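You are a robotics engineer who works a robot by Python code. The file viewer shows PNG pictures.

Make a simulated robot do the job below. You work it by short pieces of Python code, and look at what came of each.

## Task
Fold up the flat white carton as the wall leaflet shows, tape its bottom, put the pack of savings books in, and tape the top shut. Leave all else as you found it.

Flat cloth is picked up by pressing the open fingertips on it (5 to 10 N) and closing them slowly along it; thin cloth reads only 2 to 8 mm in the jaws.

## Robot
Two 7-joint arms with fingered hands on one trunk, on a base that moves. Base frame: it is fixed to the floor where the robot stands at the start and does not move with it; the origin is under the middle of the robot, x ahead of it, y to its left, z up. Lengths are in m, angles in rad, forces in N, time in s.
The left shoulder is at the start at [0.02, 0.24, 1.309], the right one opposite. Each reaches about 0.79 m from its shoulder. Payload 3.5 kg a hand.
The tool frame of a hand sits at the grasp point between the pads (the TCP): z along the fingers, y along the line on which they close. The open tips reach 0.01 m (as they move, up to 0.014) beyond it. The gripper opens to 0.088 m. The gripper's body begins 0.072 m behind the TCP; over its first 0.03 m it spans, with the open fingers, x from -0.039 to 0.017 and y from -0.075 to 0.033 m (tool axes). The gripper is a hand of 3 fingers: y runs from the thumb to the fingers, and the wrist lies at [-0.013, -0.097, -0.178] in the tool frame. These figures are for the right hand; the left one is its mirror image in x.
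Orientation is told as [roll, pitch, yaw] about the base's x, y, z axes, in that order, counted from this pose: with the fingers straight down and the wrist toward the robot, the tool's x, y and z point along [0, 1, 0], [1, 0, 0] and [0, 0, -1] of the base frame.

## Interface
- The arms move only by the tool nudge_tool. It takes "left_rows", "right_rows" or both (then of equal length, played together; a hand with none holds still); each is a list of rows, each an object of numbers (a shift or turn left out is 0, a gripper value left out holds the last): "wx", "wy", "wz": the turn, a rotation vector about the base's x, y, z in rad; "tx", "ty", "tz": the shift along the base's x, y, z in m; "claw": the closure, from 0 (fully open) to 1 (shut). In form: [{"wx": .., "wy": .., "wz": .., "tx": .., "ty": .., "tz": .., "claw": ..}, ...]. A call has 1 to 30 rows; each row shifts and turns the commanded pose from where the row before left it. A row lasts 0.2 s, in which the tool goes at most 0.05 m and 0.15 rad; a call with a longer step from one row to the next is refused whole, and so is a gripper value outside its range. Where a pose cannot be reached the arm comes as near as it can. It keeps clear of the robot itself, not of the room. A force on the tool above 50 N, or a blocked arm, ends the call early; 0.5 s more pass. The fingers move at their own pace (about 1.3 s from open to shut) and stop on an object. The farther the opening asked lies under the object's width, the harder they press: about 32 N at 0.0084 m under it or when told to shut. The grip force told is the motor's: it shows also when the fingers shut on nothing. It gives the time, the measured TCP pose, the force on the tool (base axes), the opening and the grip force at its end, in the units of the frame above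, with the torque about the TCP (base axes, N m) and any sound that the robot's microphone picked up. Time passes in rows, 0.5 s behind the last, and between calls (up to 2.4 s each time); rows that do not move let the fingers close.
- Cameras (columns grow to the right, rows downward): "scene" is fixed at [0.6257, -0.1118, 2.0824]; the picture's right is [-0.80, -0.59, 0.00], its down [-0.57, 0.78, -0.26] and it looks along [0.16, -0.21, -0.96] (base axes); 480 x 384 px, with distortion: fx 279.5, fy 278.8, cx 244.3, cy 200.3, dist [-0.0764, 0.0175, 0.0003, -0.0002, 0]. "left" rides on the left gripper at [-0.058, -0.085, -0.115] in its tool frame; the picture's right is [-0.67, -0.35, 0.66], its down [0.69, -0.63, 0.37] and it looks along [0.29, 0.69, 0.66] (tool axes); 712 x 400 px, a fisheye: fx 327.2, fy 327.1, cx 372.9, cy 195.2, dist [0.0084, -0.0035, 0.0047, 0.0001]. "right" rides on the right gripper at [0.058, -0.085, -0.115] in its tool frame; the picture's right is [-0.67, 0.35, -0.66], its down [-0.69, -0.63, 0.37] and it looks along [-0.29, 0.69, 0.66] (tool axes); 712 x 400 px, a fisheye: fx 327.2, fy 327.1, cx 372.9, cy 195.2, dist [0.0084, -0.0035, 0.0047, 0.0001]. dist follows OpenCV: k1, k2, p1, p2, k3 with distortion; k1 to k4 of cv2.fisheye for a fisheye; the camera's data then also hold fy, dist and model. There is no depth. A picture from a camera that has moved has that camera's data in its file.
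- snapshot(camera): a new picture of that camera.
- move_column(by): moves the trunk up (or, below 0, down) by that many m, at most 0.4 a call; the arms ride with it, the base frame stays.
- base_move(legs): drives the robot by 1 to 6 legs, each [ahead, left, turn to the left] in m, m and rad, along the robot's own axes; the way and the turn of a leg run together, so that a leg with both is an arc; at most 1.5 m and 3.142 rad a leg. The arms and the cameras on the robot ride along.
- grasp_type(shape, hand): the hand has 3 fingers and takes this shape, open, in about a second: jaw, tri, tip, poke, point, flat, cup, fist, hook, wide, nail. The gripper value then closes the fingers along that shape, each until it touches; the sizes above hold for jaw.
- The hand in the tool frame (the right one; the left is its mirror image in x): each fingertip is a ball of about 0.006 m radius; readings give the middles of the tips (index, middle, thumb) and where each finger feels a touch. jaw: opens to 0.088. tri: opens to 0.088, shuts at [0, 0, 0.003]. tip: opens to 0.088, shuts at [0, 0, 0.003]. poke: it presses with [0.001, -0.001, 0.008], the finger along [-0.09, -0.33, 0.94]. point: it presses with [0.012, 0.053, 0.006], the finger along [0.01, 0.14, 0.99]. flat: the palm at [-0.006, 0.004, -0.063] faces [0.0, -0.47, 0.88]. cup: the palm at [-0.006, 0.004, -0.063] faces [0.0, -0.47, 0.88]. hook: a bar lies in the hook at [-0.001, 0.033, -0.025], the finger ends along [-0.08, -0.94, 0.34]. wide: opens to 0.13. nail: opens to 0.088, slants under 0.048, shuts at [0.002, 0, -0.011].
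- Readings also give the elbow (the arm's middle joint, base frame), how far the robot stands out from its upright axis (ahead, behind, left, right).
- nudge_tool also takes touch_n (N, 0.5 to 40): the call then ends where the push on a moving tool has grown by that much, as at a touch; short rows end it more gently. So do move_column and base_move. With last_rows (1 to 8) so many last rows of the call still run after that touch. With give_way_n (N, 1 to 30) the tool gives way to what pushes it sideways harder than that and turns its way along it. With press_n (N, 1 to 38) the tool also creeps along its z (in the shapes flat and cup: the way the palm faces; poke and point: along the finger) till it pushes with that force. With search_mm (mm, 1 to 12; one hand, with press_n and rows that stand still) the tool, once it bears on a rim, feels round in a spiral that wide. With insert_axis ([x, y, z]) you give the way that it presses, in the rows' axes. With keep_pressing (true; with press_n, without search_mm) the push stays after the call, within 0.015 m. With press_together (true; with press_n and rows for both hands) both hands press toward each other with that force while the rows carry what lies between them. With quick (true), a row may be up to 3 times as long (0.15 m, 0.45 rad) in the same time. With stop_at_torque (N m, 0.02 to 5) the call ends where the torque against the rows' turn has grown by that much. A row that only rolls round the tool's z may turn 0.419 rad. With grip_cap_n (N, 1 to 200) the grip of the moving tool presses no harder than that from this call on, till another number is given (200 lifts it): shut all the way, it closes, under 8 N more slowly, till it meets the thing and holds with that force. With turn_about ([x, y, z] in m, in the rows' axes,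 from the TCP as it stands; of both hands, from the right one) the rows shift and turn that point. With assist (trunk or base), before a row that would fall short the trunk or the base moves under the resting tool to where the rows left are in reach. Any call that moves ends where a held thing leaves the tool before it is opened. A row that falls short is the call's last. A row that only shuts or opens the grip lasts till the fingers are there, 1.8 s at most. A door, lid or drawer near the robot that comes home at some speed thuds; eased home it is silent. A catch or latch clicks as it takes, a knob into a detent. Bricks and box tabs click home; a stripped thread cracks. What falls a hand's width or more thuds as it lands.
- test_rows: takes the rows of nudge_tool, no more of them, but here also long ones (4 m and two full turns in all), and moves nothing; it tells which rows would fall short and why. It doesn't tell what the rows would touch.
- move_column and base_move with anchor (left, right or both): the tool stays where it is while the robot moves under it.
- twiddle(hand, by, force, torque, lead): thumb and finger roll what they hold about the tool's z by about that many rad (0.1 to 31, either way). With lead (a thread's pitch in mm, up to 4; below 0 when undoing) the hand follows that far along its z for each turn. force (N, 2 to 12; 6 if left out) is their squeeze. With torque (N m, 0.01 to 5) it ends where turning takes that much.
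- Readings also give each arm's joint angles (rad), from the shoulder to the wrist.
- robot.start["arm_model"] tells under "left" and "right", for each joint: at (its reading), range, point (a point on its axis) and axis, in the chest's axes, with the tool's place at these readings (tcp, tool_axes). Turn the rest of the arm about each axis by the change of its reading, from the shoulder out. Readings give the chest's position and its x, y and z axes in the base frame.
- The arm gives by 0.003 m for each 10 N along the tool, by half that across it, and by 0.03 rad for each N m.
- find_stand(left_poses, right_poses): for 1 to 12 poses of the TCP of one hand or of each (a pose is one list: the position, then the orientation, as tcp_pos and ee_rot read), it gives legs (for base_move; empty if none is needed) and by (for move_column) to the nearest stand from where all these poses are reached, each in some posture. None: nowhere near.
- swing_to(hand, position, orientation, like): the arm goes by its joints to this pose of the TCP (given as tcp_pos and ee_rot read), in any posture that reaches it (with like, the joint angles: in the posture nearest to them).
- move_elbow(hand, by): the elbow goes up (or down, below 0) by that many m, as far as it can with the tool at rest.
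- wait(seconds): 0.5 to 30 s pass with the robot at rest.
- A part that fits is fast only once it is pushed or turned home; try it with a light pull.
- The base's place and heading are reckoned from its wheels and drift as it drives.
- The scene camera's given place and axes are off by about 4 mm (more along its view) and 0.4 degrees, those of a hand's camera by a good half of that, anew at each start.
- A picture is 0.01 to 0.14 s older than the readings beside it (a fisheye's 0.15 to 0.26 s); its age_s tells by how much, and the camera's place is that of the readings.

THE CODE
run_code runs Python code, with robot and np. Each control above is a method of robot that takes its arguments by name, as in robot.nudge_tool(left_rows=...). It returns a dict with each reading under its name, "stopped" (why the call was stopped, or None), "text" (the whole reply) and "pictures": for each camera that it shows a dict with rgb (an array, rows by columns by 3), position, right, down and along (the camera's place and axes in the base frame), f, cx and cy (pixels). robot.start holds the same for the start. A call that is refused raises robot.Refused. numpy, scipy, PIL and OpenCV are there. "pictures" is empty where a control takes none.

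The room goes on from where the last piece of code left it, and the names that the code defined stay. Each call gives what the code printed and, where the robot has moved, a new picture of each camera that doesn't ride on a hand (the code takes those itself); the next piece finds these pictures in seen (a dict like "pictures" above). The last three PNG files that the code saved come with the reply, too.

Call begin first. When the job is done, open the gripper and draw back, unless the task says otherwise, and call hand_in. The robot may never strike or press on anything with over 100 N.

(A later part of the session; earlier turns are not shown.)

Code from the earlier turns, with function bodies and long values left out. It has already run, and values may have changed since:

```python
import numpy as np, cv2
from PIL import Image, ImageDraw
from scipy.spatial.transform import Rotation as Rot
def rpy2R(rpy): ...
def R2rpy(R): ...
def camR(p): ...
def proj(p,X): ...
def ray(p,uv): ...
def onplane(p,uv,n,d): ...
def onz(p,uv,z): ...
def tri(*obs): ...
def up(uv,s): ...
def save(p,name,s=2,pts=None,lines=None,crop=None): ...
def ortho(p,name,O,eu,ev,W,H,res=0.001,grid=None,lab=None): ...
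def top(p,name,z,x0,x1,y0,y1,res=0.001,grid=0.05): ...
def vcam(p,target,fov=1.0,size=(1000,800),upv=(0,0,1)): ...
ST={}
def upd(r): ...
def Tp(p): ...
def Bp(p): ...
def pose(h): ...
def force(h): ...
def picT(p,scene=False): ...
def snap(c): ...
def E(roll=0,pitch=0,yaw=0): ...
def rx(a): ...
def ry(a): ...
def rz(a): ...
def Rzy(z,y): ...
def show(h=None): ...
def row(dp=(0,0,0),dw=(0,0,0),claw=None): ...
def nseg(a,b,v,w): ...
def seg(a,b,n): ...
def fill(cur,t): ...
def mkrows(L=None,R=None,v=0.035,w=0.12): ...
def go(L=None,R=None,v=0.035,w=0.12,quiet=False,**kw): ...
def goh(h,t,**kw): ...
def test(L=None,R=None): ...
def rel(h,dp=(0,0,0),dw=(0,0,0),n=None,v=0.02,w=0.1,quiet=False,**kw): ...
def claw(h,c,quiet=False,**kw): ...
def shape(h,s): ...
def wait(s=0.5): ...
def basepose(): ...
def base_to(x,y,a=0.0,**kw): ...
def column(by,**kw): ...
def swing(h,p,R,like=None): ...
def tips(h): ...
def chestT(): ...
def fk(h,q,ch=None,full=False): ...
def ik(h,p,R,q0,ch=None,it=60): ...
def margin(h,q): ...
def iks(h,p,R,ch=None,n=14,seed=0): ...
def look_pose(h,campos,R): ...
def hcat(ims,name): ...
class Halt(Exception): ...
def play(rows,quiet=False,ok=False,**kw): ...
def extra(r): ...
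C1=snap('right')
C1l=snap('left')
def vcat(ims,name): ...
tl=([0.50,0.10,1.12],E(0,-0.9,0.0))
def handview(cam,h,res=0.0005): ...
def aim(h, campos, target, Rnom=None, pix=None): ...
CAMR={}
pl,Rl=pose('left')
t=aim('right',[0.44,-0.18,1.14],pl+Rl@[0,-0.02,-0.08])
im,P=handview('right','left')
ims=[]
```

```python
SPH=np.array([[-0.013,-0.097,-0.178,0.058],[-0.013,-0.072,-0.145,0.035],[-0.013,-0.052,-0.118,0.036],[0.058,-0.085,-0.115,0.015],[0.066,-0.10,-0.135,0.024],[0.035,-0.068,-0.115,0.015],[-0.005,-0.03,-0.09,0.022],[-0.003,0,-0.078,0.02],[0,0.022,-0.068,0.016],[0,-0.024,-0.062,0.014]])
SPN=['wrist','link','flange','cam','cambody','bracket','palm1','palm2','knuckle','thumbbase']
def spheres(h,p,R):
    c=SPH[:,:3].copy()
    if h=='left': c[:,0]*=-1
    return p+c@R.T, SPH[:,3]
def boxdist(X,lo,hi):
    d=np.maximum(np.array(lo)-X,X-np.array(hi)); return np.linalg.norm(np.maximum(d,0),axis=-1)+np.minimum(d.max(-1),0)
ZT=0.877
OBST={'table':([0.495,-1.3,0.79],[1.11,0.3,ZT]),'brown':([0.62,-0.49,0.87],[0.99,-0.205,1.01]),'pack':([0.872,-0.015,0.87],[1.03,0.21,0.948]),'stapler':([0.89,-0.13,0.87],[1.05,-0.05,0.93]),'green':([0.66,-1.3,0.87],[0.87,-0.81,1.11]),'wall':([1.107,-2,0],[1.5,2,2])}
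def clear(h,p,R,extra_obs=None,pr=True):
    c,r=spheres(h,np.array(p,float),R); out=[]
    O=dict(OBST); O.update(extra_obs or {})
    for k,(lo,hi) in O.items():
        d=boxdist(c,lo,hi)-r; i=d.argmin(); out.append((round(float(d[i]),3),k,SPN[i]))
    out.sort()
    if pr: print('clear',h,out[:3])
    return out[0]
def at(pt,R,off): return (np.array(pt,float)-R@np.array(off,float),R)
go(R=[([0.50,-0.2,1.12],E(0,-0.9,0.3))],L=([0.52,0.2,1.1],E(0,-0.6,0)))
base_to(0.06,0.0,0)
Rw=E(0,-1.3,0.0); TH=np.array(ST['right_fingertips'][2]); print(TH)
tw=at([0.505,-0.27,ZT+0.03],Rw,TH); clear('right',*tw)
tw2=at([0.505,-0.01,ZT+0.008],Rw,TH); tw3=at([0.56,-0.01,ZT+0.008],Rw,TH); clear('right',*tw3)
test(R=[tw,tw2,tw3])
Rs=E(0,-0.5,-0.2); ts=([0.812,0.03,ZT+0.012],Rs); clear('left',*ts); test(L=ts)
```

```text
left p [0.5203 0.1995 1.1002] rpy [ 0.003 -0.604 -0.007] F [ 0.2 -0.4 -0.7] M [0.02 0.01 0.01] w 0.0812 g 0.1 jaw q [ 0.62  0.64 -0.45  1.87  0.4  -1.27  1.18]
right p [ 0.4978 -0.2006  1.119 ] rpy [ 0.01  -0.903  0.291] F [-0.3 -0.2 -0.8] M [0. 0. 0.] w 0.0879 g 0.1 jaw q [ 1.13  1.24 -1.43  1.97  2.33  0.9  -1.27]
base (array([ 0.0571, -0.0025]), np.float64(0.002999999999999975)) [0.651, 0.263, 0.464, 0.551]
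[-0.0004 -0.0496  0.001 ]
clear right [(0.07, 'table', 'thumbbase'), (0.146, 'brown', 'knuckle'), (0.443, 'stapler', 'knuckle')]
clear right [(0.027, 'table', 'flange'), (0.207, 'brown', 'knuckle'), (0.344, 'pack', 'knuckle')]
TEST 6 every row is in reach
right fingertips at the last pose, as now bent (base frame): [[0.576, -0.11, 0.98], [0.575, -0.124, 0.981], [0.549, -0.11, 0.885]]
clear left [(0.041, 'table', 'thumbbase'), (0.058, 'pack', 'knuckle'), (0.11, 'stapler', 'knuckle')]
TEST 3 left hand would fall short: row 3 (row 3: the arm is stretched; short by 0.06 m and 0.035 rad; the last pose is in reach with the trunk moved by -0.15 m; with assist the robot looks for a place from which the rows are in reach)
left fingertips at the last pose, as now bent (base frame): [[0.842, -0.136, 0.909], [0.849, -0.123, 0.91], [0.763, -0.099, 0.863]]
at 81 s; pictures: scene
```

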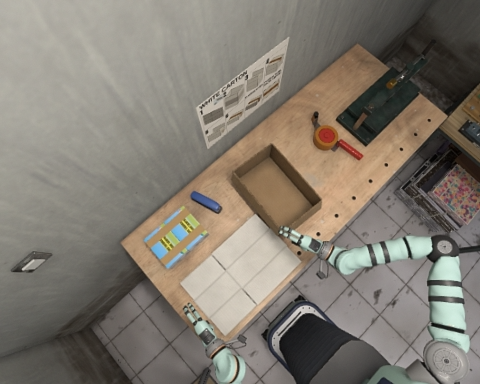

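```python
CHT=np.array([[1.381,-0.03,0.0],[1.308,-0.023,0.017],[1.275,-0.024,0.033],[1.2035,-0.004,0.085],[1.12,0.0206,0.175],[1.0,0.07,0.32]])
def chest_at(bx,by,z,a=0):
    dx=np.interp(z,CHT[::-1,0],CHT[::-1,1]); pt=np.interp(z,CHT[::-1,0],CHT[::-1,2])
    return np.array([bx,by,0])+rz(a)@np.array([dx,0,z]), rz(a)@ry(pt)
def elbow(h,q,ch=None): return fk(h,q,ch,True)[2][3]
def best(h,t,ch,n=10,br=None):
    S=iks(h,t[0],t[1],ch,n)
    S=[q for q in S if (br is None or np.sign(q[5])==br) and elbow(h,q,ch)[2]<ch[0][2]+0.05]
    return (round(margin(h,S[0]),2),np.round(S[0],2)) if S else None
for bx,z in[(0.06,1.2),(0.12,1.2),(0.12,1.27),(0.06,1.12)]:
    ch=chest_at(bx,0,z); print(bx,z,best('left',ts,ch),best('right',tw2,ch))
```

```text
0.06 1.2 None (np.float64(0.77), array([ 0.72,  0.37, -1.46,  1.67,  1.21,  1.96, -2.01]))
0.12 1.2 (np.float64(0.64), array([ 0.97,  0.24, -0.75,  1.  ,  0.11, -0.73,  1.15])) (np.float64(0.71), array([ 0.55,  0.36, -1.44,  1.8 ,  1.04,  1.95, -2.12]))
0.12 1.27 (np.float64(0.16), array([ 1.22, -0.01, -1.91,  0.2 , -0.  , -0.26,  2.24])) (np.float64(0.67), array([ 0.51,  0.27, -1.51,  1.47,  1.04,  1.98, -1.88]))
0.06 1.12 (np.float64(0.69), array([ 1.22,  0.28, -0.69,  0.96,  0.35, -0.81,  1.  ])) (np.float64(0.53), array([ 0.29,  0.16, -0.9 ,  1.98, -1.3 , -1.14,  1.7 ]))
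at 81 s; pictures: none, as the robot has not moved
```

```python
base_to(0.12,0.0,0)
column(1.2-ST['chest position'][2]); show()
tw=at([0.507,-0.29,ZT+0.03],Rw,TH)
test(R=tw)
go(R=tw)
wait(1); F0=force('right'); print(F0)
r=rel('right',[0,0,-0.035],v=0.003,touch_n=2.0)
print(r['text']); print(tips('right'))
```

```text
base (array([ 0.1212, -0.0037]), np.float64(0.001999999999999974)) [0.653, 0.264, 0.464, 0.55]
chest [ 0.1149 -0.0036  1.1991] [-0.275, 0.179]
left p [0.7159 0.197  1.0285] rpy [ 0.    -0.596 -0.008] F [0.  0.  0.4] M [0.03 0.03 0.03] w 0.0812 g 0.2 jaw q [ 0.54  0.29 -0.11  1.94  0.37 -1.35  0.74]
right p [ 0.6938 -0.2007  1.0482] rpy [ 0.004 -0.899  0.3  ] F [-0.3 -0.3 -0.2] M [ 0.03 -0.    0.  ] w 0.0879 g 0.0 jaw q [ 1.07  1.28 -1.3   2.05  2.37  0.9  -1.37]
TEST 2 every row is in reach
right fingertips at the last pose, as now bent (base frame): [[0.475, -0.378, 1.001], [0.474, -0.392, 1.002], [0.448, -0.378, 0.906]]
right p [ 0.5188 -0.294   0.954 ] rpy [ 0.008 -1.301 -0.013] F [0.2 0.4 1.2] M [-0.01 -0.    0.02] w 0.0879 g 0.0 jaw q [ 0.29  1.23 -1.22  2.13  1.12  1.75 -1.47]
   >> left_mean force: [-0.17, -0.18, 0.01] | right_mean force: [0.0, 0.26, 0.16]
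[ 0.0895 -0.4919  0.3   ]
   >> right_touch: [-, -, [0.0036, -0.0556, 0.0064]] | stopped in row 9 (right hand): the force on the tool changed by as much as was asked; the commanded pose now lies on the row's line, as far along as the tool got
right p [ 0.5196 -0.2921  0.9357] rpy [ 0.01  -1.299 -0.013] F [0.3 0.4 0.8] M [ 0.01  0.   -0.01] w 0.086 g 0.0 jaw q [ 0.3   1.18 -1.25  2.06  1.09  1.77 -1.45]
t: 91.6
left_tcp_pos: [0.7404, 0.066, 1.0259]
left_ee_rot: [-0.001, -0.594, -0.187]
left_force: [0.6, -0.1, 0.2]
left_moment: [0.02, 0.01, 0.0]
left_width: 0.0812
left_grip_force: 0.0
left_shape: jaw
left_fingertips: [[-0.005, 0.0478, 0.0024], [0.0098, 0.0496, 0.003], [0.0004, -0.0499, 0.0016]]
left_joint angles: [0.545, 0.29, -0.117, 1.932, 0.363, -1.337, 0.745]
left_elbow: [0.372, 0.2442, 0.9518]
right_tcp_pos: [0.4589, -0.3804, 0.9357]
right_ee_rot: [0.01, -1.299, -0.193]
right_force: [0.4, 0.3, 0.8]
right_moment: [0.01, 0.0, -0.01]
right_width: 0.086
right_grip_force: 0.0
right_shape: jaw
right_fingertips: [[0.0052, 0.0489, 0.0026], [-0.009, 0.0498, 0.0029], [0.0002, -0.0497, 0.0026]]
right_touch: [-, -, [0.0036, -0.0556, 0.0064]]
right_joint angles: [0.297, 1.185, -1.248, 2.061, 1.093, 1.772, -1.45]
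right_elbow: [0.1244, -0.5398, 1.0633]
right joints allow a turn about the tool's z of: [3.665, -1.92]
trunk travel left (down, up): [-0.276, 0.179]
robot x, y, heading: [0.1182, -0.0253, -0.178]
stands out: [0.651, 0.264, 0.367, 0.573]
chest position: [0.1138, -0.0228, 1.2001]
chest axes: [[0.9803, -0.1769, -0.0878], [0.1776, 0.9841, 0.0005], [0.0863, -0.0161, 0.9961]]
stopped in row 9 (right hand): the force on the tool changed by as much as was asked; the commanded pose now lies on the row's line, as far along as the tool got
[[ 0.5352 -0.2871  0.9821]
 [ 0.5357 -0.3013  0.9829]
 [ 0.5088 -0.2917  0.8871]]
at 92 s; pictures: scene
```

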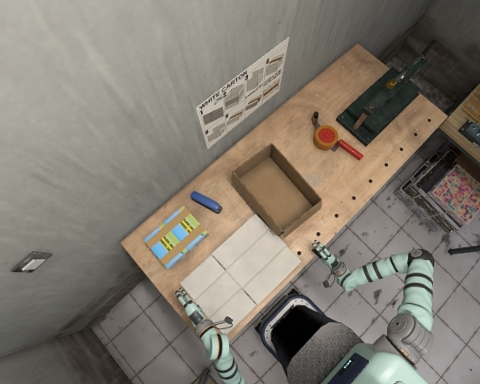

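```python
ZT=0.880; OBST['table'][1][2]=ZT
rel('right',[-0.02,0,0.02],quiet=True)
shape('left','point'); wait(1); IX=np.array(ST['left_fingertips'][0]); print(ST['left_fingertips'])
Rs=E(0,-0.3,-0.25)
ts=at([0.82,0.015,ZT+0.04],Rs,IX); clear('left',*ts); test(L=ts)
go(L=ts)
P=snap('left'); save(P,'left.png',pts=[tips('left')[0],[0.80,0.04,0.893],[0.80,0.0,0.893]])
top(P,'v1.png',0.893,0.68,0.9,-0.15,0.2,res=0.0004,grid=0.02)
```

```text
>> left_mean force: [0.07, 0.05, 0.11] | right_mean force: [0.21, 0.15, -0.04]
[[-0.0116, 0.0527, 0.0], [0.0079, -0.0063, -0.0476], [-0.0157, 0.0259, -0.0218]]
clear left [(0.063, 'table', 'thumbbase'), (0.085, 'pack', 'knuckle'), (0.136, 'stapler', 'knuckle')]
TEST 2 every row is in reach
left fingertips at the last pose, as now bent (base frame): [[0.811, -0.132, 0.92], [0.755, -0.085, 0.949], [0.78, -0.121, 0.933]]
left p [0.775  0.037  0.9065] rpy [ 0.005 -0.3   -0.252] F [ 0.4  0.2 -0.5] M [-0.03  0.03 -0.01] w 0.0807 g 0.1 point q [ 0.89  0.22 -0.51  1.23  0.46 -1.1   0.8 ]
at 99 s; pictures: scene, left.png, v1.png
```

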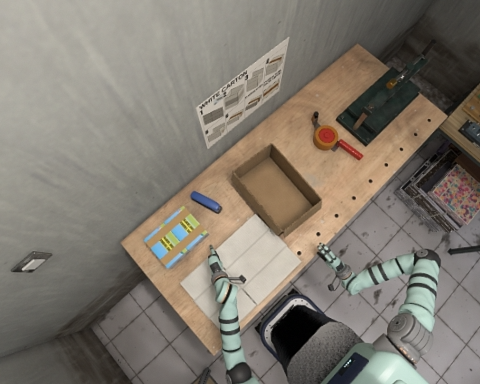

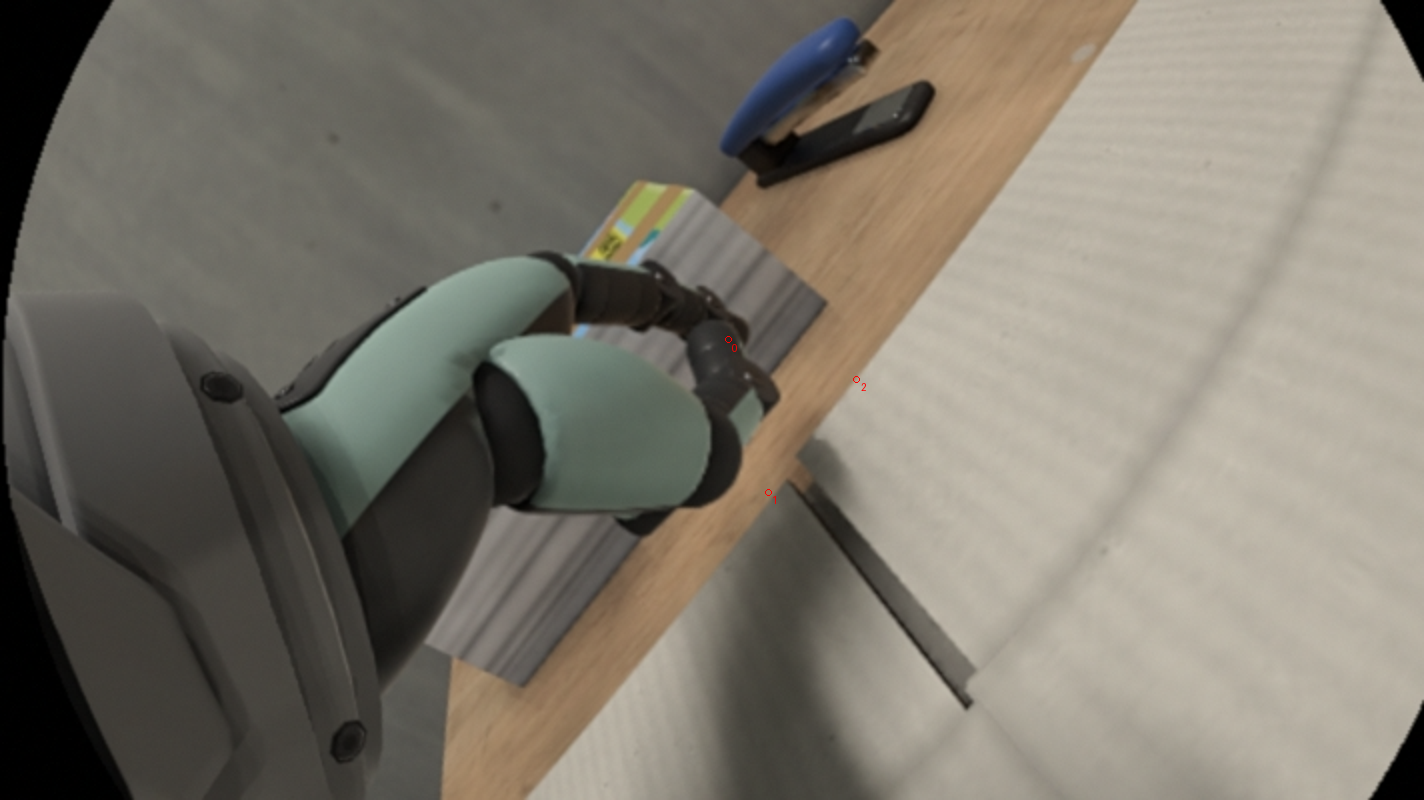

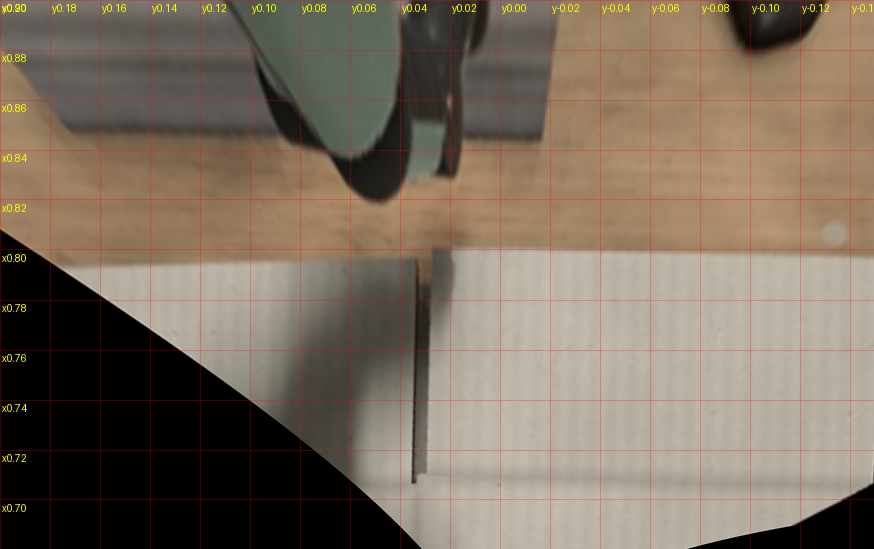

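```python
go(L=at([0.81,-0.005,ZT+0.018],Rs,IX),v=0.015)
r=rel('left',[0,0,-0.02],v=0.002,touch_n=1.5); print(tips('left'))
rel('left',[0,0,0.001],quiet=True)
rel('left',[-0.004,0,0],quiet=True); print(tips('left'))
Rw=E(0,-1.45,0.0)
tw2=at([0.497,-0.012,ZT+0.022],Rw,TH); clear('right',*tw2); test(R=tw2)
go(R=tw2); print(tips('right'))
P=snap('right'); save(P,'right.png',pts=tips('right'))
v=vcam(P,tips('right')[2],fov=0.7); save(v,'v1.png',1,pts=tips('right'))
```

```text
left p [0.7637 0.0219 0.8813] rpy [-0.001 -0.297 -0.25 ] F [ 0.1  0.3 -0.1] M [0.01 0.01 0.01] w 0.0807 g 0.1 point q [ 0.88  0.21 -0.6   1.2   0.41 -1.04  0.89]
   >> left_touch: [-, -, [-0.0136, 0.0061, -0.0157]] | stopped in row 5 (left hand): the force on the tool changed by as much as was asked; the commanded pose now lies on the row's line, as far along as the tool got
left p [0.7619 0.0206 0.8757] rpy [-0.003 -0.297 -0.25 ] F [-0.2 -0.1  0.9] M [-0.03  0.03 -0.02] w 0.0807 g 0.1 point q [ 0.87  0.2  -0.6   1.19  0.4  -1.02  0.88]
[[ 0.8079 -0.0031  0.8912]
 [ 0.7446  0.0334  0.9193]
 [ 0.7757  0.0018  0.9058]]
[[ 0.805  -0.0025  0.8924]
 [ 0.7417  0.034   0.9205]
 [ 0.7725  0.0031  0.9048]]
clear right [(0.066, 'table', 'thumbbase'), (0.25, 'brown', 'knuckle'), (0.42, 'pack', 'knuckle')]
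TEST 3 every row is in reach
right fingertips at the last pose, as now bent (base frame): [[0.501, -0.098, 1.0], [0.499, -0.111, 1.001], [0.487, -0.1, 0.901]]
right p [ 0.5021 -0.0123  0.9485] rpy [-0.008 -1.445  0.004] F [-0.3 -0.3 -0.3] M [0.01 0.02 0.01] w 0.0878 g 0.2 jaw q [ 0.33  0.3  -1.26  1.77  0.84  1.68 -1.94]
[[ 0.5109 -0.0071  0.9967]
 [ 0.5112 -0.0213  0.9976]
 [ 0.4971 -0.012   0.8976]]
at 105 s; pictures: scene, right.png, v1.png
```

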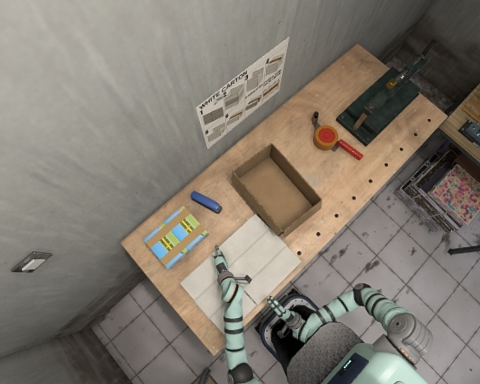

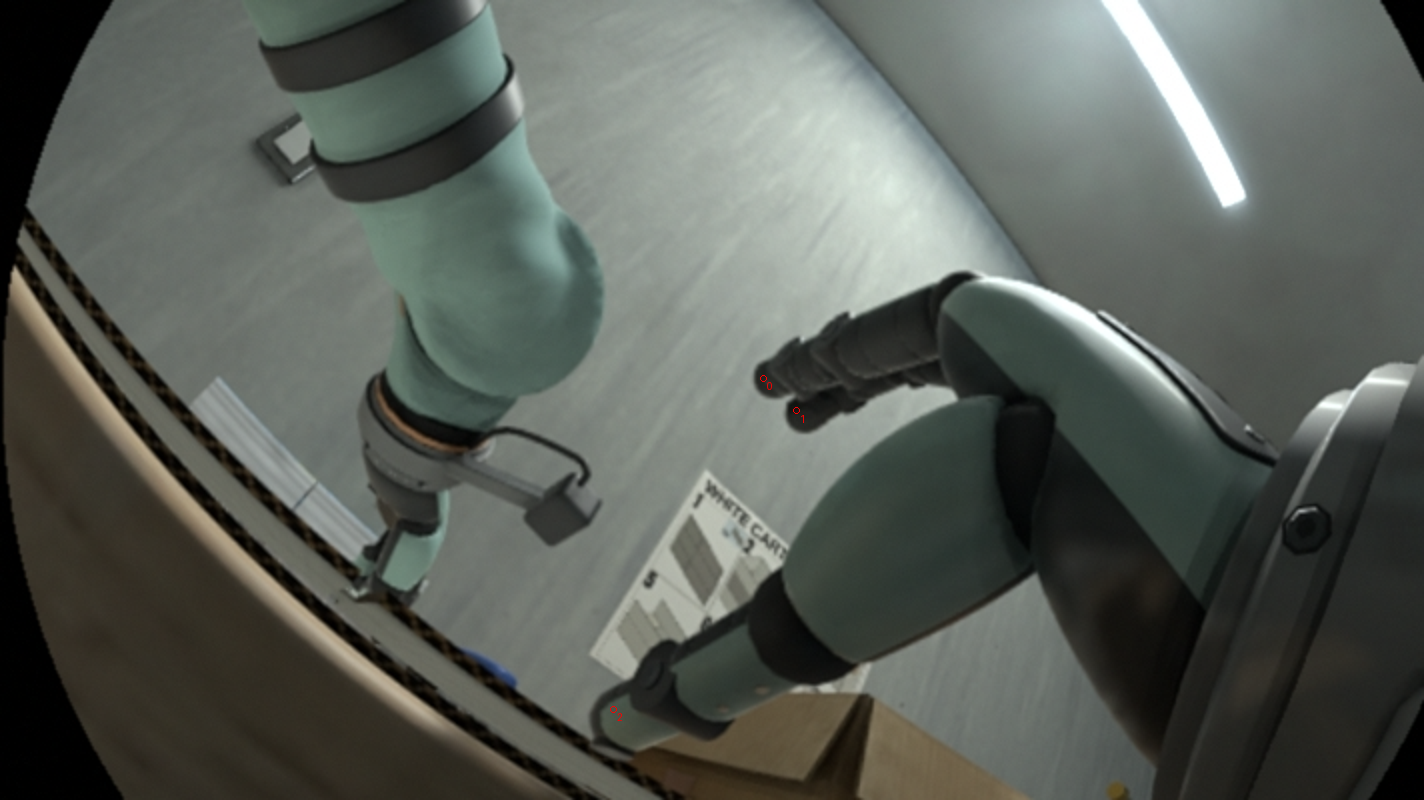

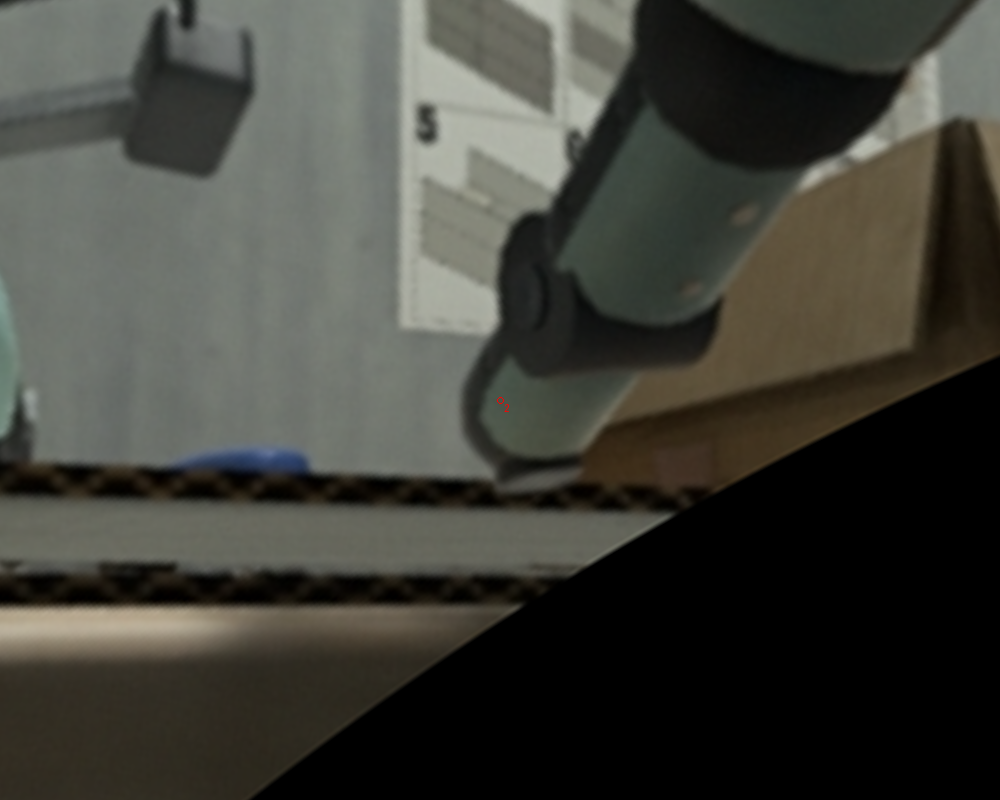

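```python
Rs=E(0,-0.08,-0.25)
t=at([0.806,-0.005,ZT+0.0085],Rs,IX); test(L=t)
go(L=t,v=0.01,w=0.06); print(tips('left'))
go(R=at([0.503,-0.012,0.891],Rw,TH),v=0.005); print(tips('right'))
P=snap('right'); 
v=vcam(P,tips('right')[2],fov=0.7); save(v,'v1.png',1,pts=tips('right'))
ortho(P,'v2.png',[0.517,0.1,0.91],[0,-1,0],[0,0,-1],0.15,0.04,res=0.00012,grid=0.005)
```

```text
TEST 1 every row is in reach
left fingertips at the last pose, as now bent (base frame): [[0.792, -0.15, 0.888], [0.744, -0.106, 0.931], [0.765, -0.14, 0.909]]
left p [0.757  0.0196 0.8839] rpy [-0.004 -0.086 -0.249] F [0.7 0.4 0. ] M [-0.02 -0.    0.02] w 0.0807 g 0.0 point q [ 1.01  0.2  -0.62  1.08  0.69 -1.24  0.87]
[[ 0.805  -0.0045  0.8885]
 [ 0.749   0.03    0.9308]
 [ 0.7764  0.0008  0.909 ]]
right p [ 0.5081 -0.0114  0.9427] rpy [-0.005 -1.447  0.003] F [ 0.6 -0.2  0.3] M [-0.01 -0.    0.04] w 0.0878 g 0.2 jaw q [ 0.34  0.3  -1.26  1.73  0.84  1.69 -1.92]
[[ 0.5167 -0.0062  0.9909]
 [ 0.5171 -0.0204  0.9918]
 [ 0.5031 -0.0111  0.8918]]
at 107 s; pictures: scene, v1.png, v2.png
```

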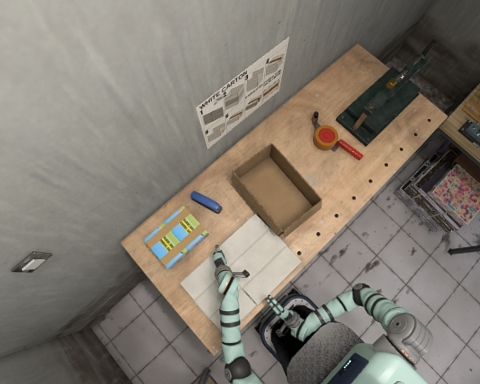

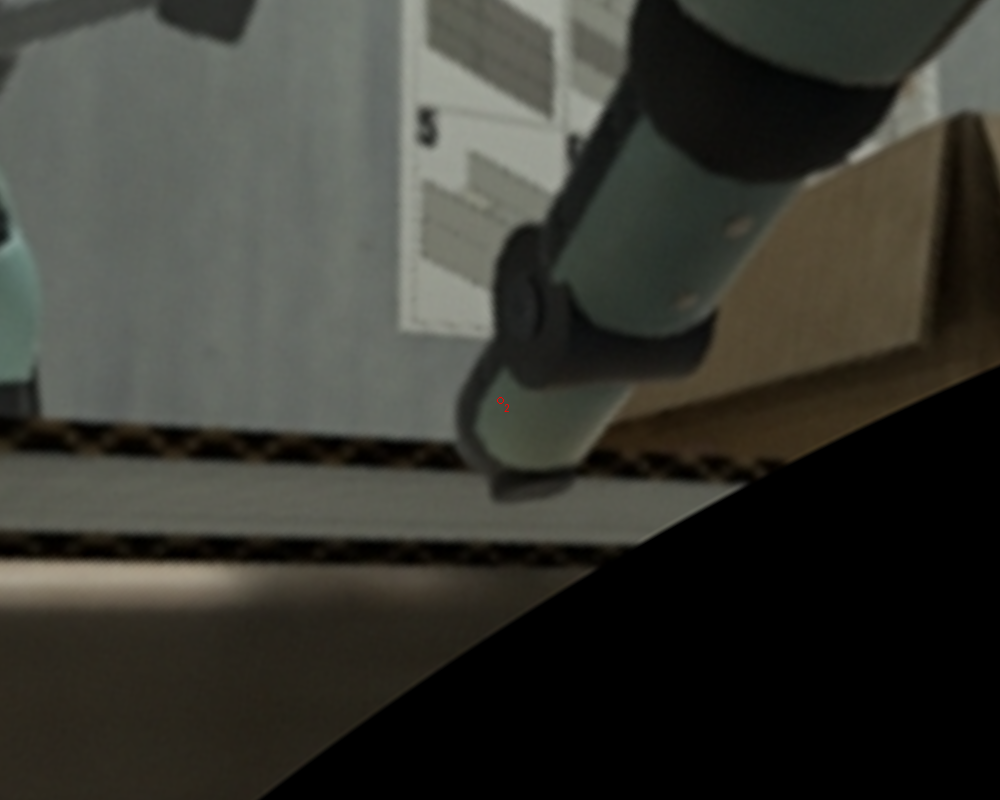

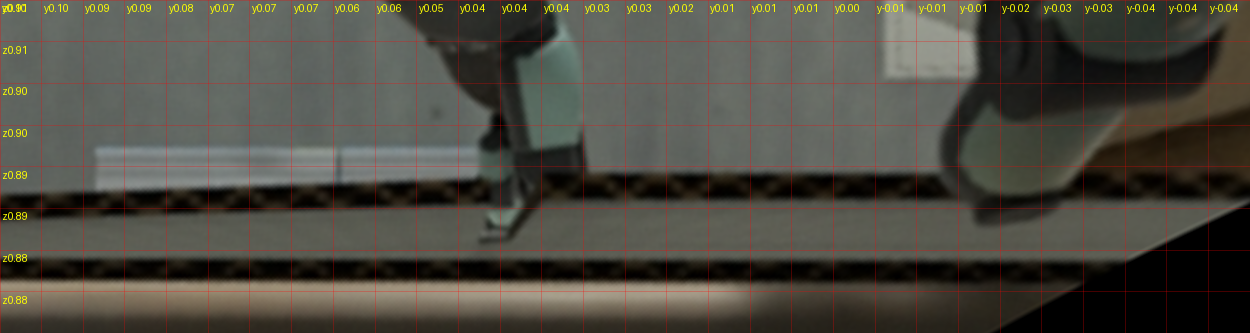

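```python
rel('right',[0,0,-0.003],quiet=True); print(tips('right')[2])
r=rel('right',[0.03,0,0],v=0.002,touch_n=3.0); print(tips('right')[2]); show('left')
P=snap('right'); 
v=vcam(P,tips('right')[2],fov=1.0); save(v,'v1.png',1,pts=tips('right'))
```

```text
[ 0.5036 -0.011   0.8872]
   >> left_touch: [[-0.0111, 0.0495, -0.0033], -, -] | right_touch: [-, -, [-0.0002, -0.0482, 0.0049]] | stopped in row 9 (right hand): the force on the tool changed by as much as was asked; the commanded pose now lies on the row's line, as far along as the tool got
right p [ 0.5206 -0.0112  0.9388] rpy [-0.005 -1.448  0.003] F [-2.7  0.4 -0.6] M [-0.    0.12  0.  ] w 0.083 g 0.1 jaw q [ 0.38  0.3  -1.26  1.69  0.86  1.7  -1.9 ]
[ 0.5157 -0.0109  0.8879]
left p [0.7597 0.0185 0.8842] rpy [-0.003 -0.087 -0.245] F [ 3.3 -0.2  0.5] M [0.   0.   0.07] w 0.0 g 0.0 point q [ 1.01  0.2  -0.61  1.08  0.69 -1.25  0.88]
at 110 s; pictures: scene, v1.png
```

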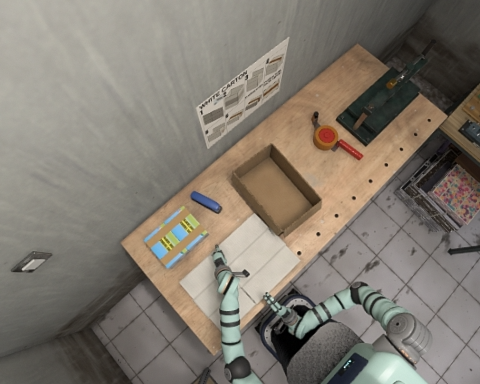

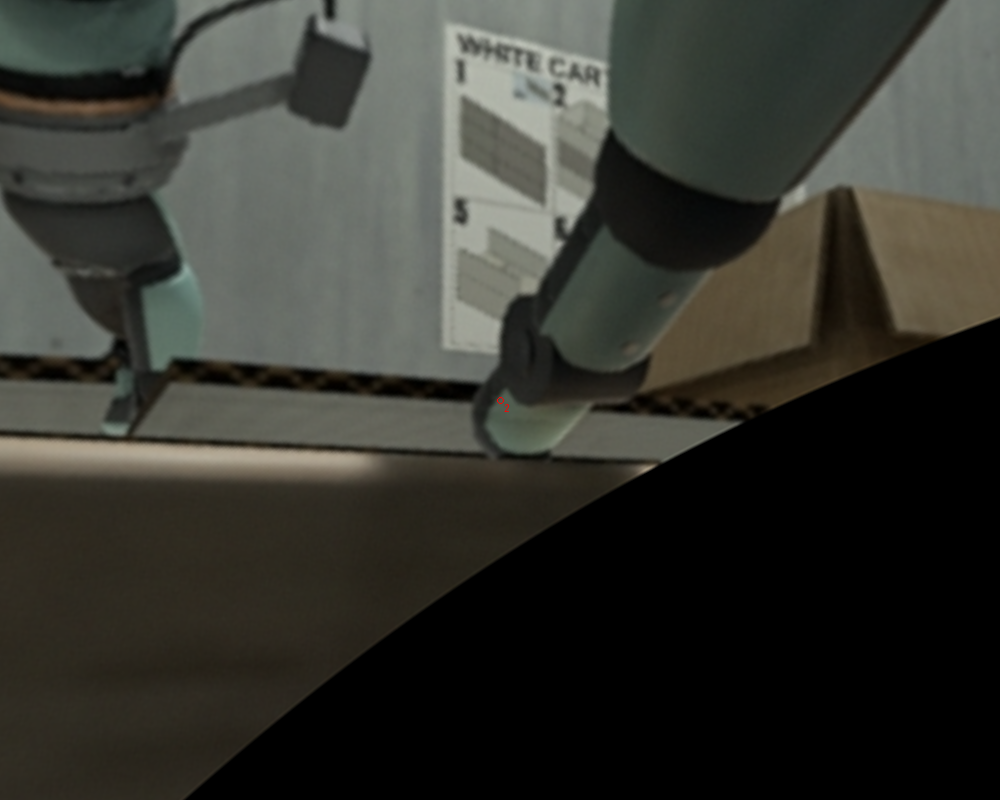

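```python
r=rel('right',[0.001,0,0.016],v=0.003); print(tips('right')[2]); show('left')
P=snap('right'); 
v=vcam(P,tips('right')[2],fov=1.2); save(v,'v1.png',1,pts=tips('right'))
```

```text
>> left_touch: [[-0.0118, 0.0504, -0.004], -, -] | right_touch: [-, -, [0.001, -0.0538, 0.0059]]
right p [ 0.5206 -0.0108  0.9554] rpy [-0.008 -1.442  0.007] F [-6.4 -0.2 -0.5] M [-0.    0.34  0.03] w 0.079 g 0.0 jaw q [ 0.38  0.3  -1.25  1.76  0.9   1.66 -1.94]
[ 0.5157 -0.0106  0.9076]
left p [0.7601 0.0188 0.8845] rpy [-0.003 -0.087 -0.243] F [ 5.5 -0.2  0.9] M [-0.01  0.03  0.14] w 0.0 g 0.1 point q [ 1.01  0.2  -0.61  1.08  0.69 -1.25  0.88]
at 112 s; pictures: scene, v1.png
```

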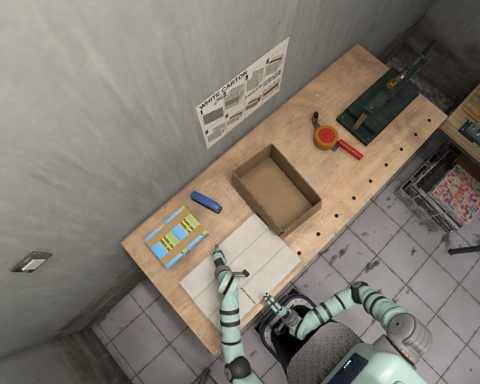

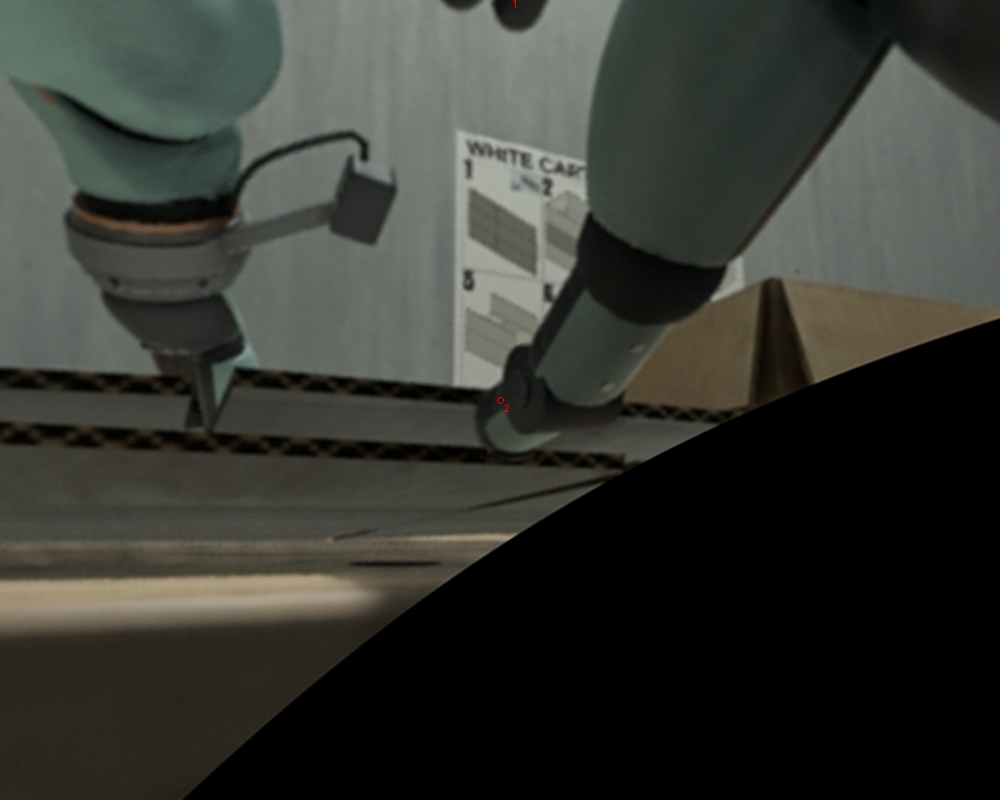

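```python
rel('right',[-0.003,0,-0.013],v=0.003,quiet=True)
rel('right',[-0.03,0,0.0],v=0.005,quiet=True)
go(R=at([0.42,-0.08,0.90],Rw,TH))
rel('left',[-0.055,0,0],v=0.006); print(tips('left')[0])
P=snap('right'); save(P,'right.png',pts=tips('right'))
def scene_top(name='top.png',z=0.89,x0=0.35,x1=1.1,y0=-0.5,y1=0.35,res=0.0008,P=None):
    P=P or snap('scene'); top(P,name,z,x0,x1,y0,y1,res,0.05); return P
S=scene_top()
```

```text
right p [ 0.4269 -0.0788  0.9496] rpy [-0.005 -1.446  0.008] F [-0.  -0.4  0.1] M [-0.04 -0.01  0.  ] w 0.0831 g 0.0 jaw q [ 0.13  0.53 -1.32  2.01  0.66  1.73 -1.95]
   >> left_touch: [[-0.012, 0.0473, -0.0036], -, -]
left p [0.7029 0.0203 0.8854] rpy [-0.003 -0.086 -0.246] F [ 0.8 -0.8  1.1] M [-0.    0.01 -0.01] w 0.0002 g 0.0 point q [ 0.85  0.23 -0.61  1.4   0.67 -1.45  1.01]
[ 0.7513 -0.004   0.8897]
at 120 s; pictures: scene, right.png, top.png
```

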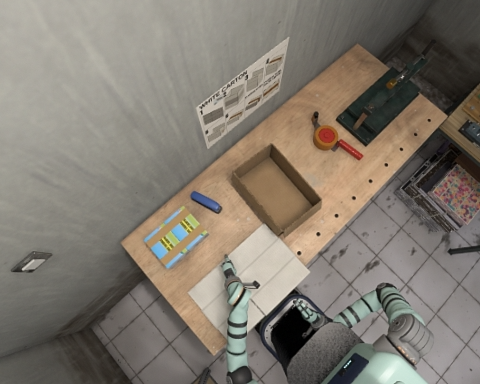

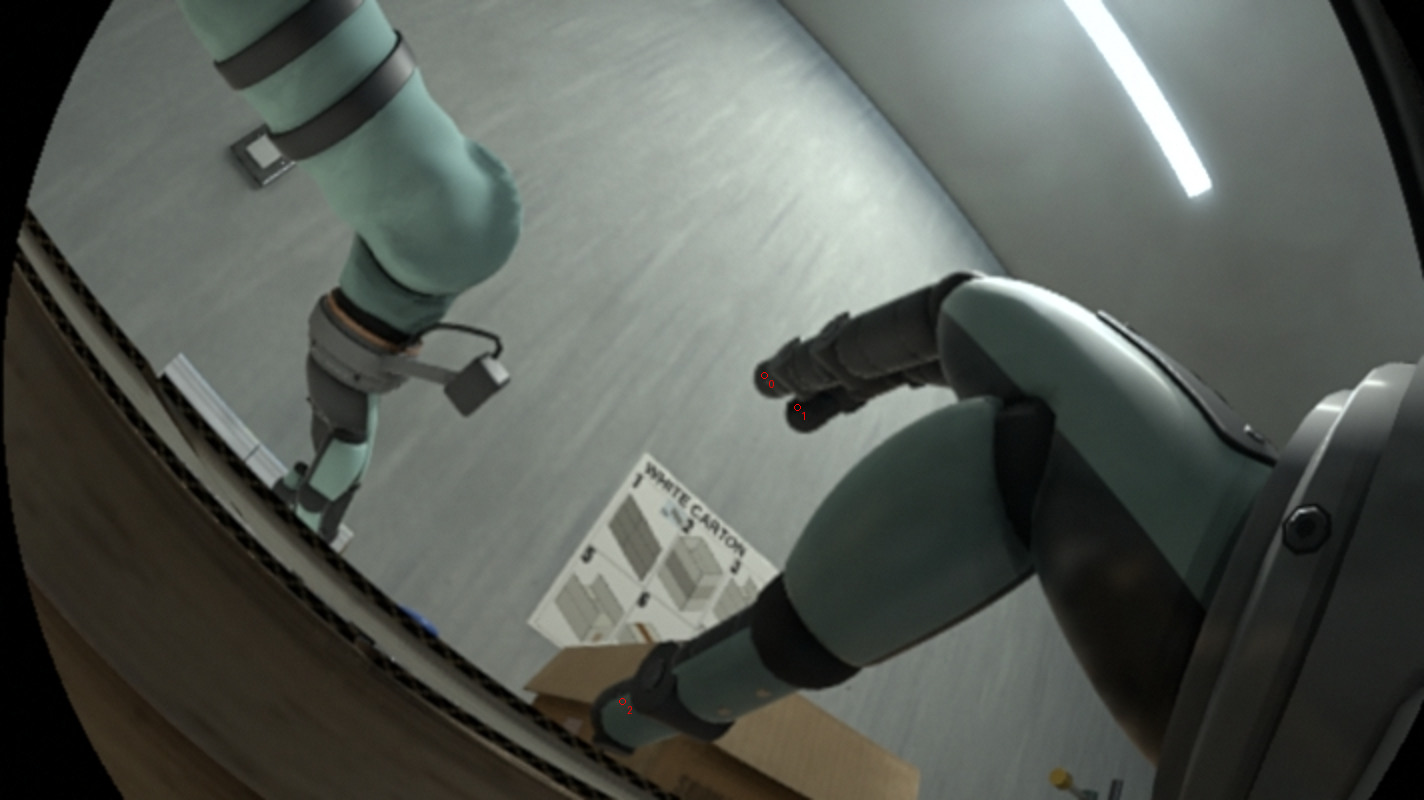

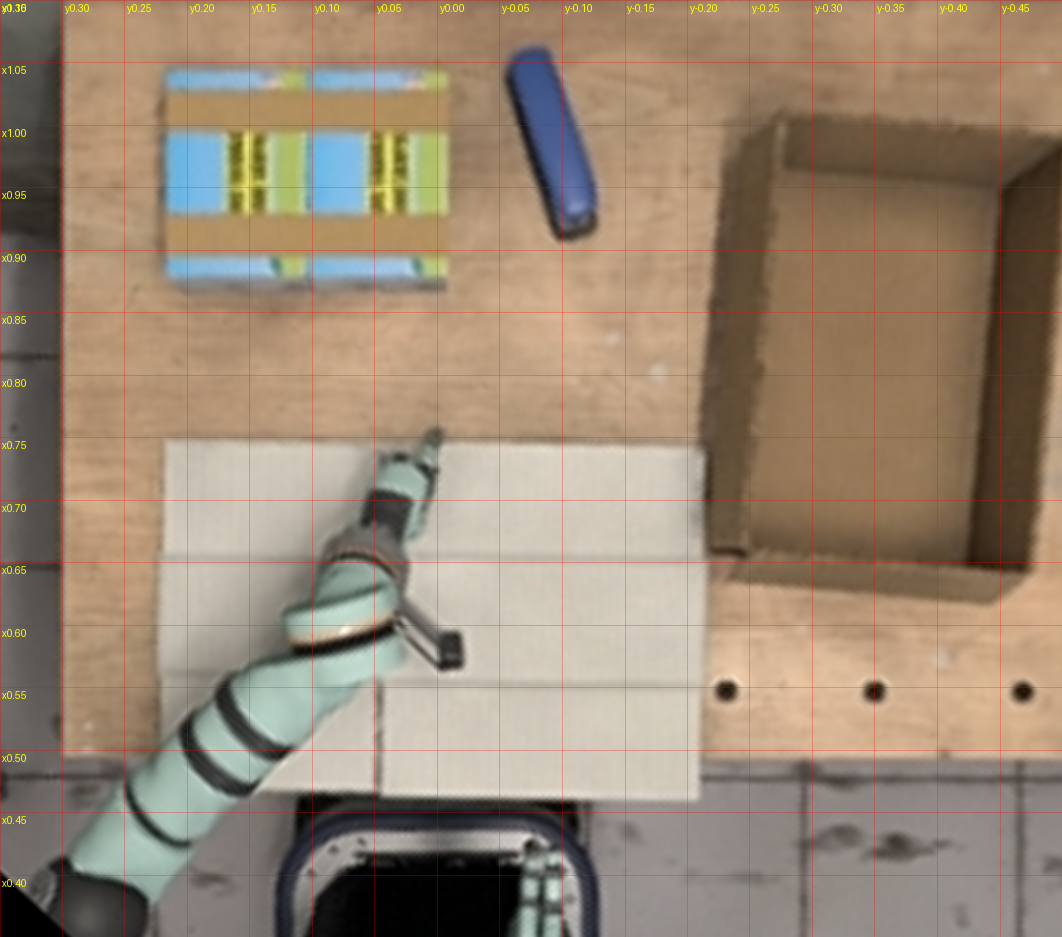

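```python
rel('left',[0.008,0,0.0],quiet=True); rel('left',[0,0,0.06],quiet=True)
claw('right',0.1,quiet=True); claw('right',0,quiet=True)
base_to(0.0,0.0,0)
Rs=E(0,-0.08,-0.6)
tl=at([0.51,0.075,0.915],Rs,IX)
Rw=E(0,-1.35,0.0)
tr0=at([0.44,-0.075,0.862],Rw,TH); tr=at([0.478,-0.075,0.862],Rw,TH)
test(L=tl,R=[tr0,tr]); clear('right',*tr)
go(L=tl,R=tr0)
P=snap('right'); save(P,'right.png',pts=tips('right'))
P2=snap('left'); save(P2,'left.png',pts=tips('left'))
```

```text
base (array([-0.005,  0.002]), np.float64(-0.004000000000000031)) [0.652, 0.249, 0.319, 0.431]
TEST 3 every row is in reach
left fingertips at the last pose, as now bent (base frame): [[0.515, -0.017, 0.915], [0.484, 0.041, 0.958], [0.493, 0.002, 0.936]]
right fingertips at the last pose, as now bent (base frame): [[0.48, -0.157, 0.958], [0.479, -0.171, 0.958], [0.457, -0.158, 0.861]]
clear right [(0.062, 'table', 'thumbbase'), (0.217, 'brown', 'knuckle'), (0.434, 'pack', 'knuckle')]
left p [0.4725 0.1149 0.9128] rpy [-0.004 -0.084 -0.601] F [-0.1 -0.7 -0.2] M [-0.01  0.01 -0.04] w 0.0 g 0.1 point q [ 0.53  0.56 -0.46  2.01  1.09 -1.57  0.7 ]
right p [ 0.4514 -0.0743  0.9087] rpy [-0.014 -1.351  0.013] F [ 0.4  0.3 -0.1] M [ 0.01  0.   -0.01] w 0.0857 g 0.0 jaw q [ 0.45  0.48 -1.24  1.7   1.07  1.67 -1.75]
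at 127 s; pictures: scene, right.png, left.png
```

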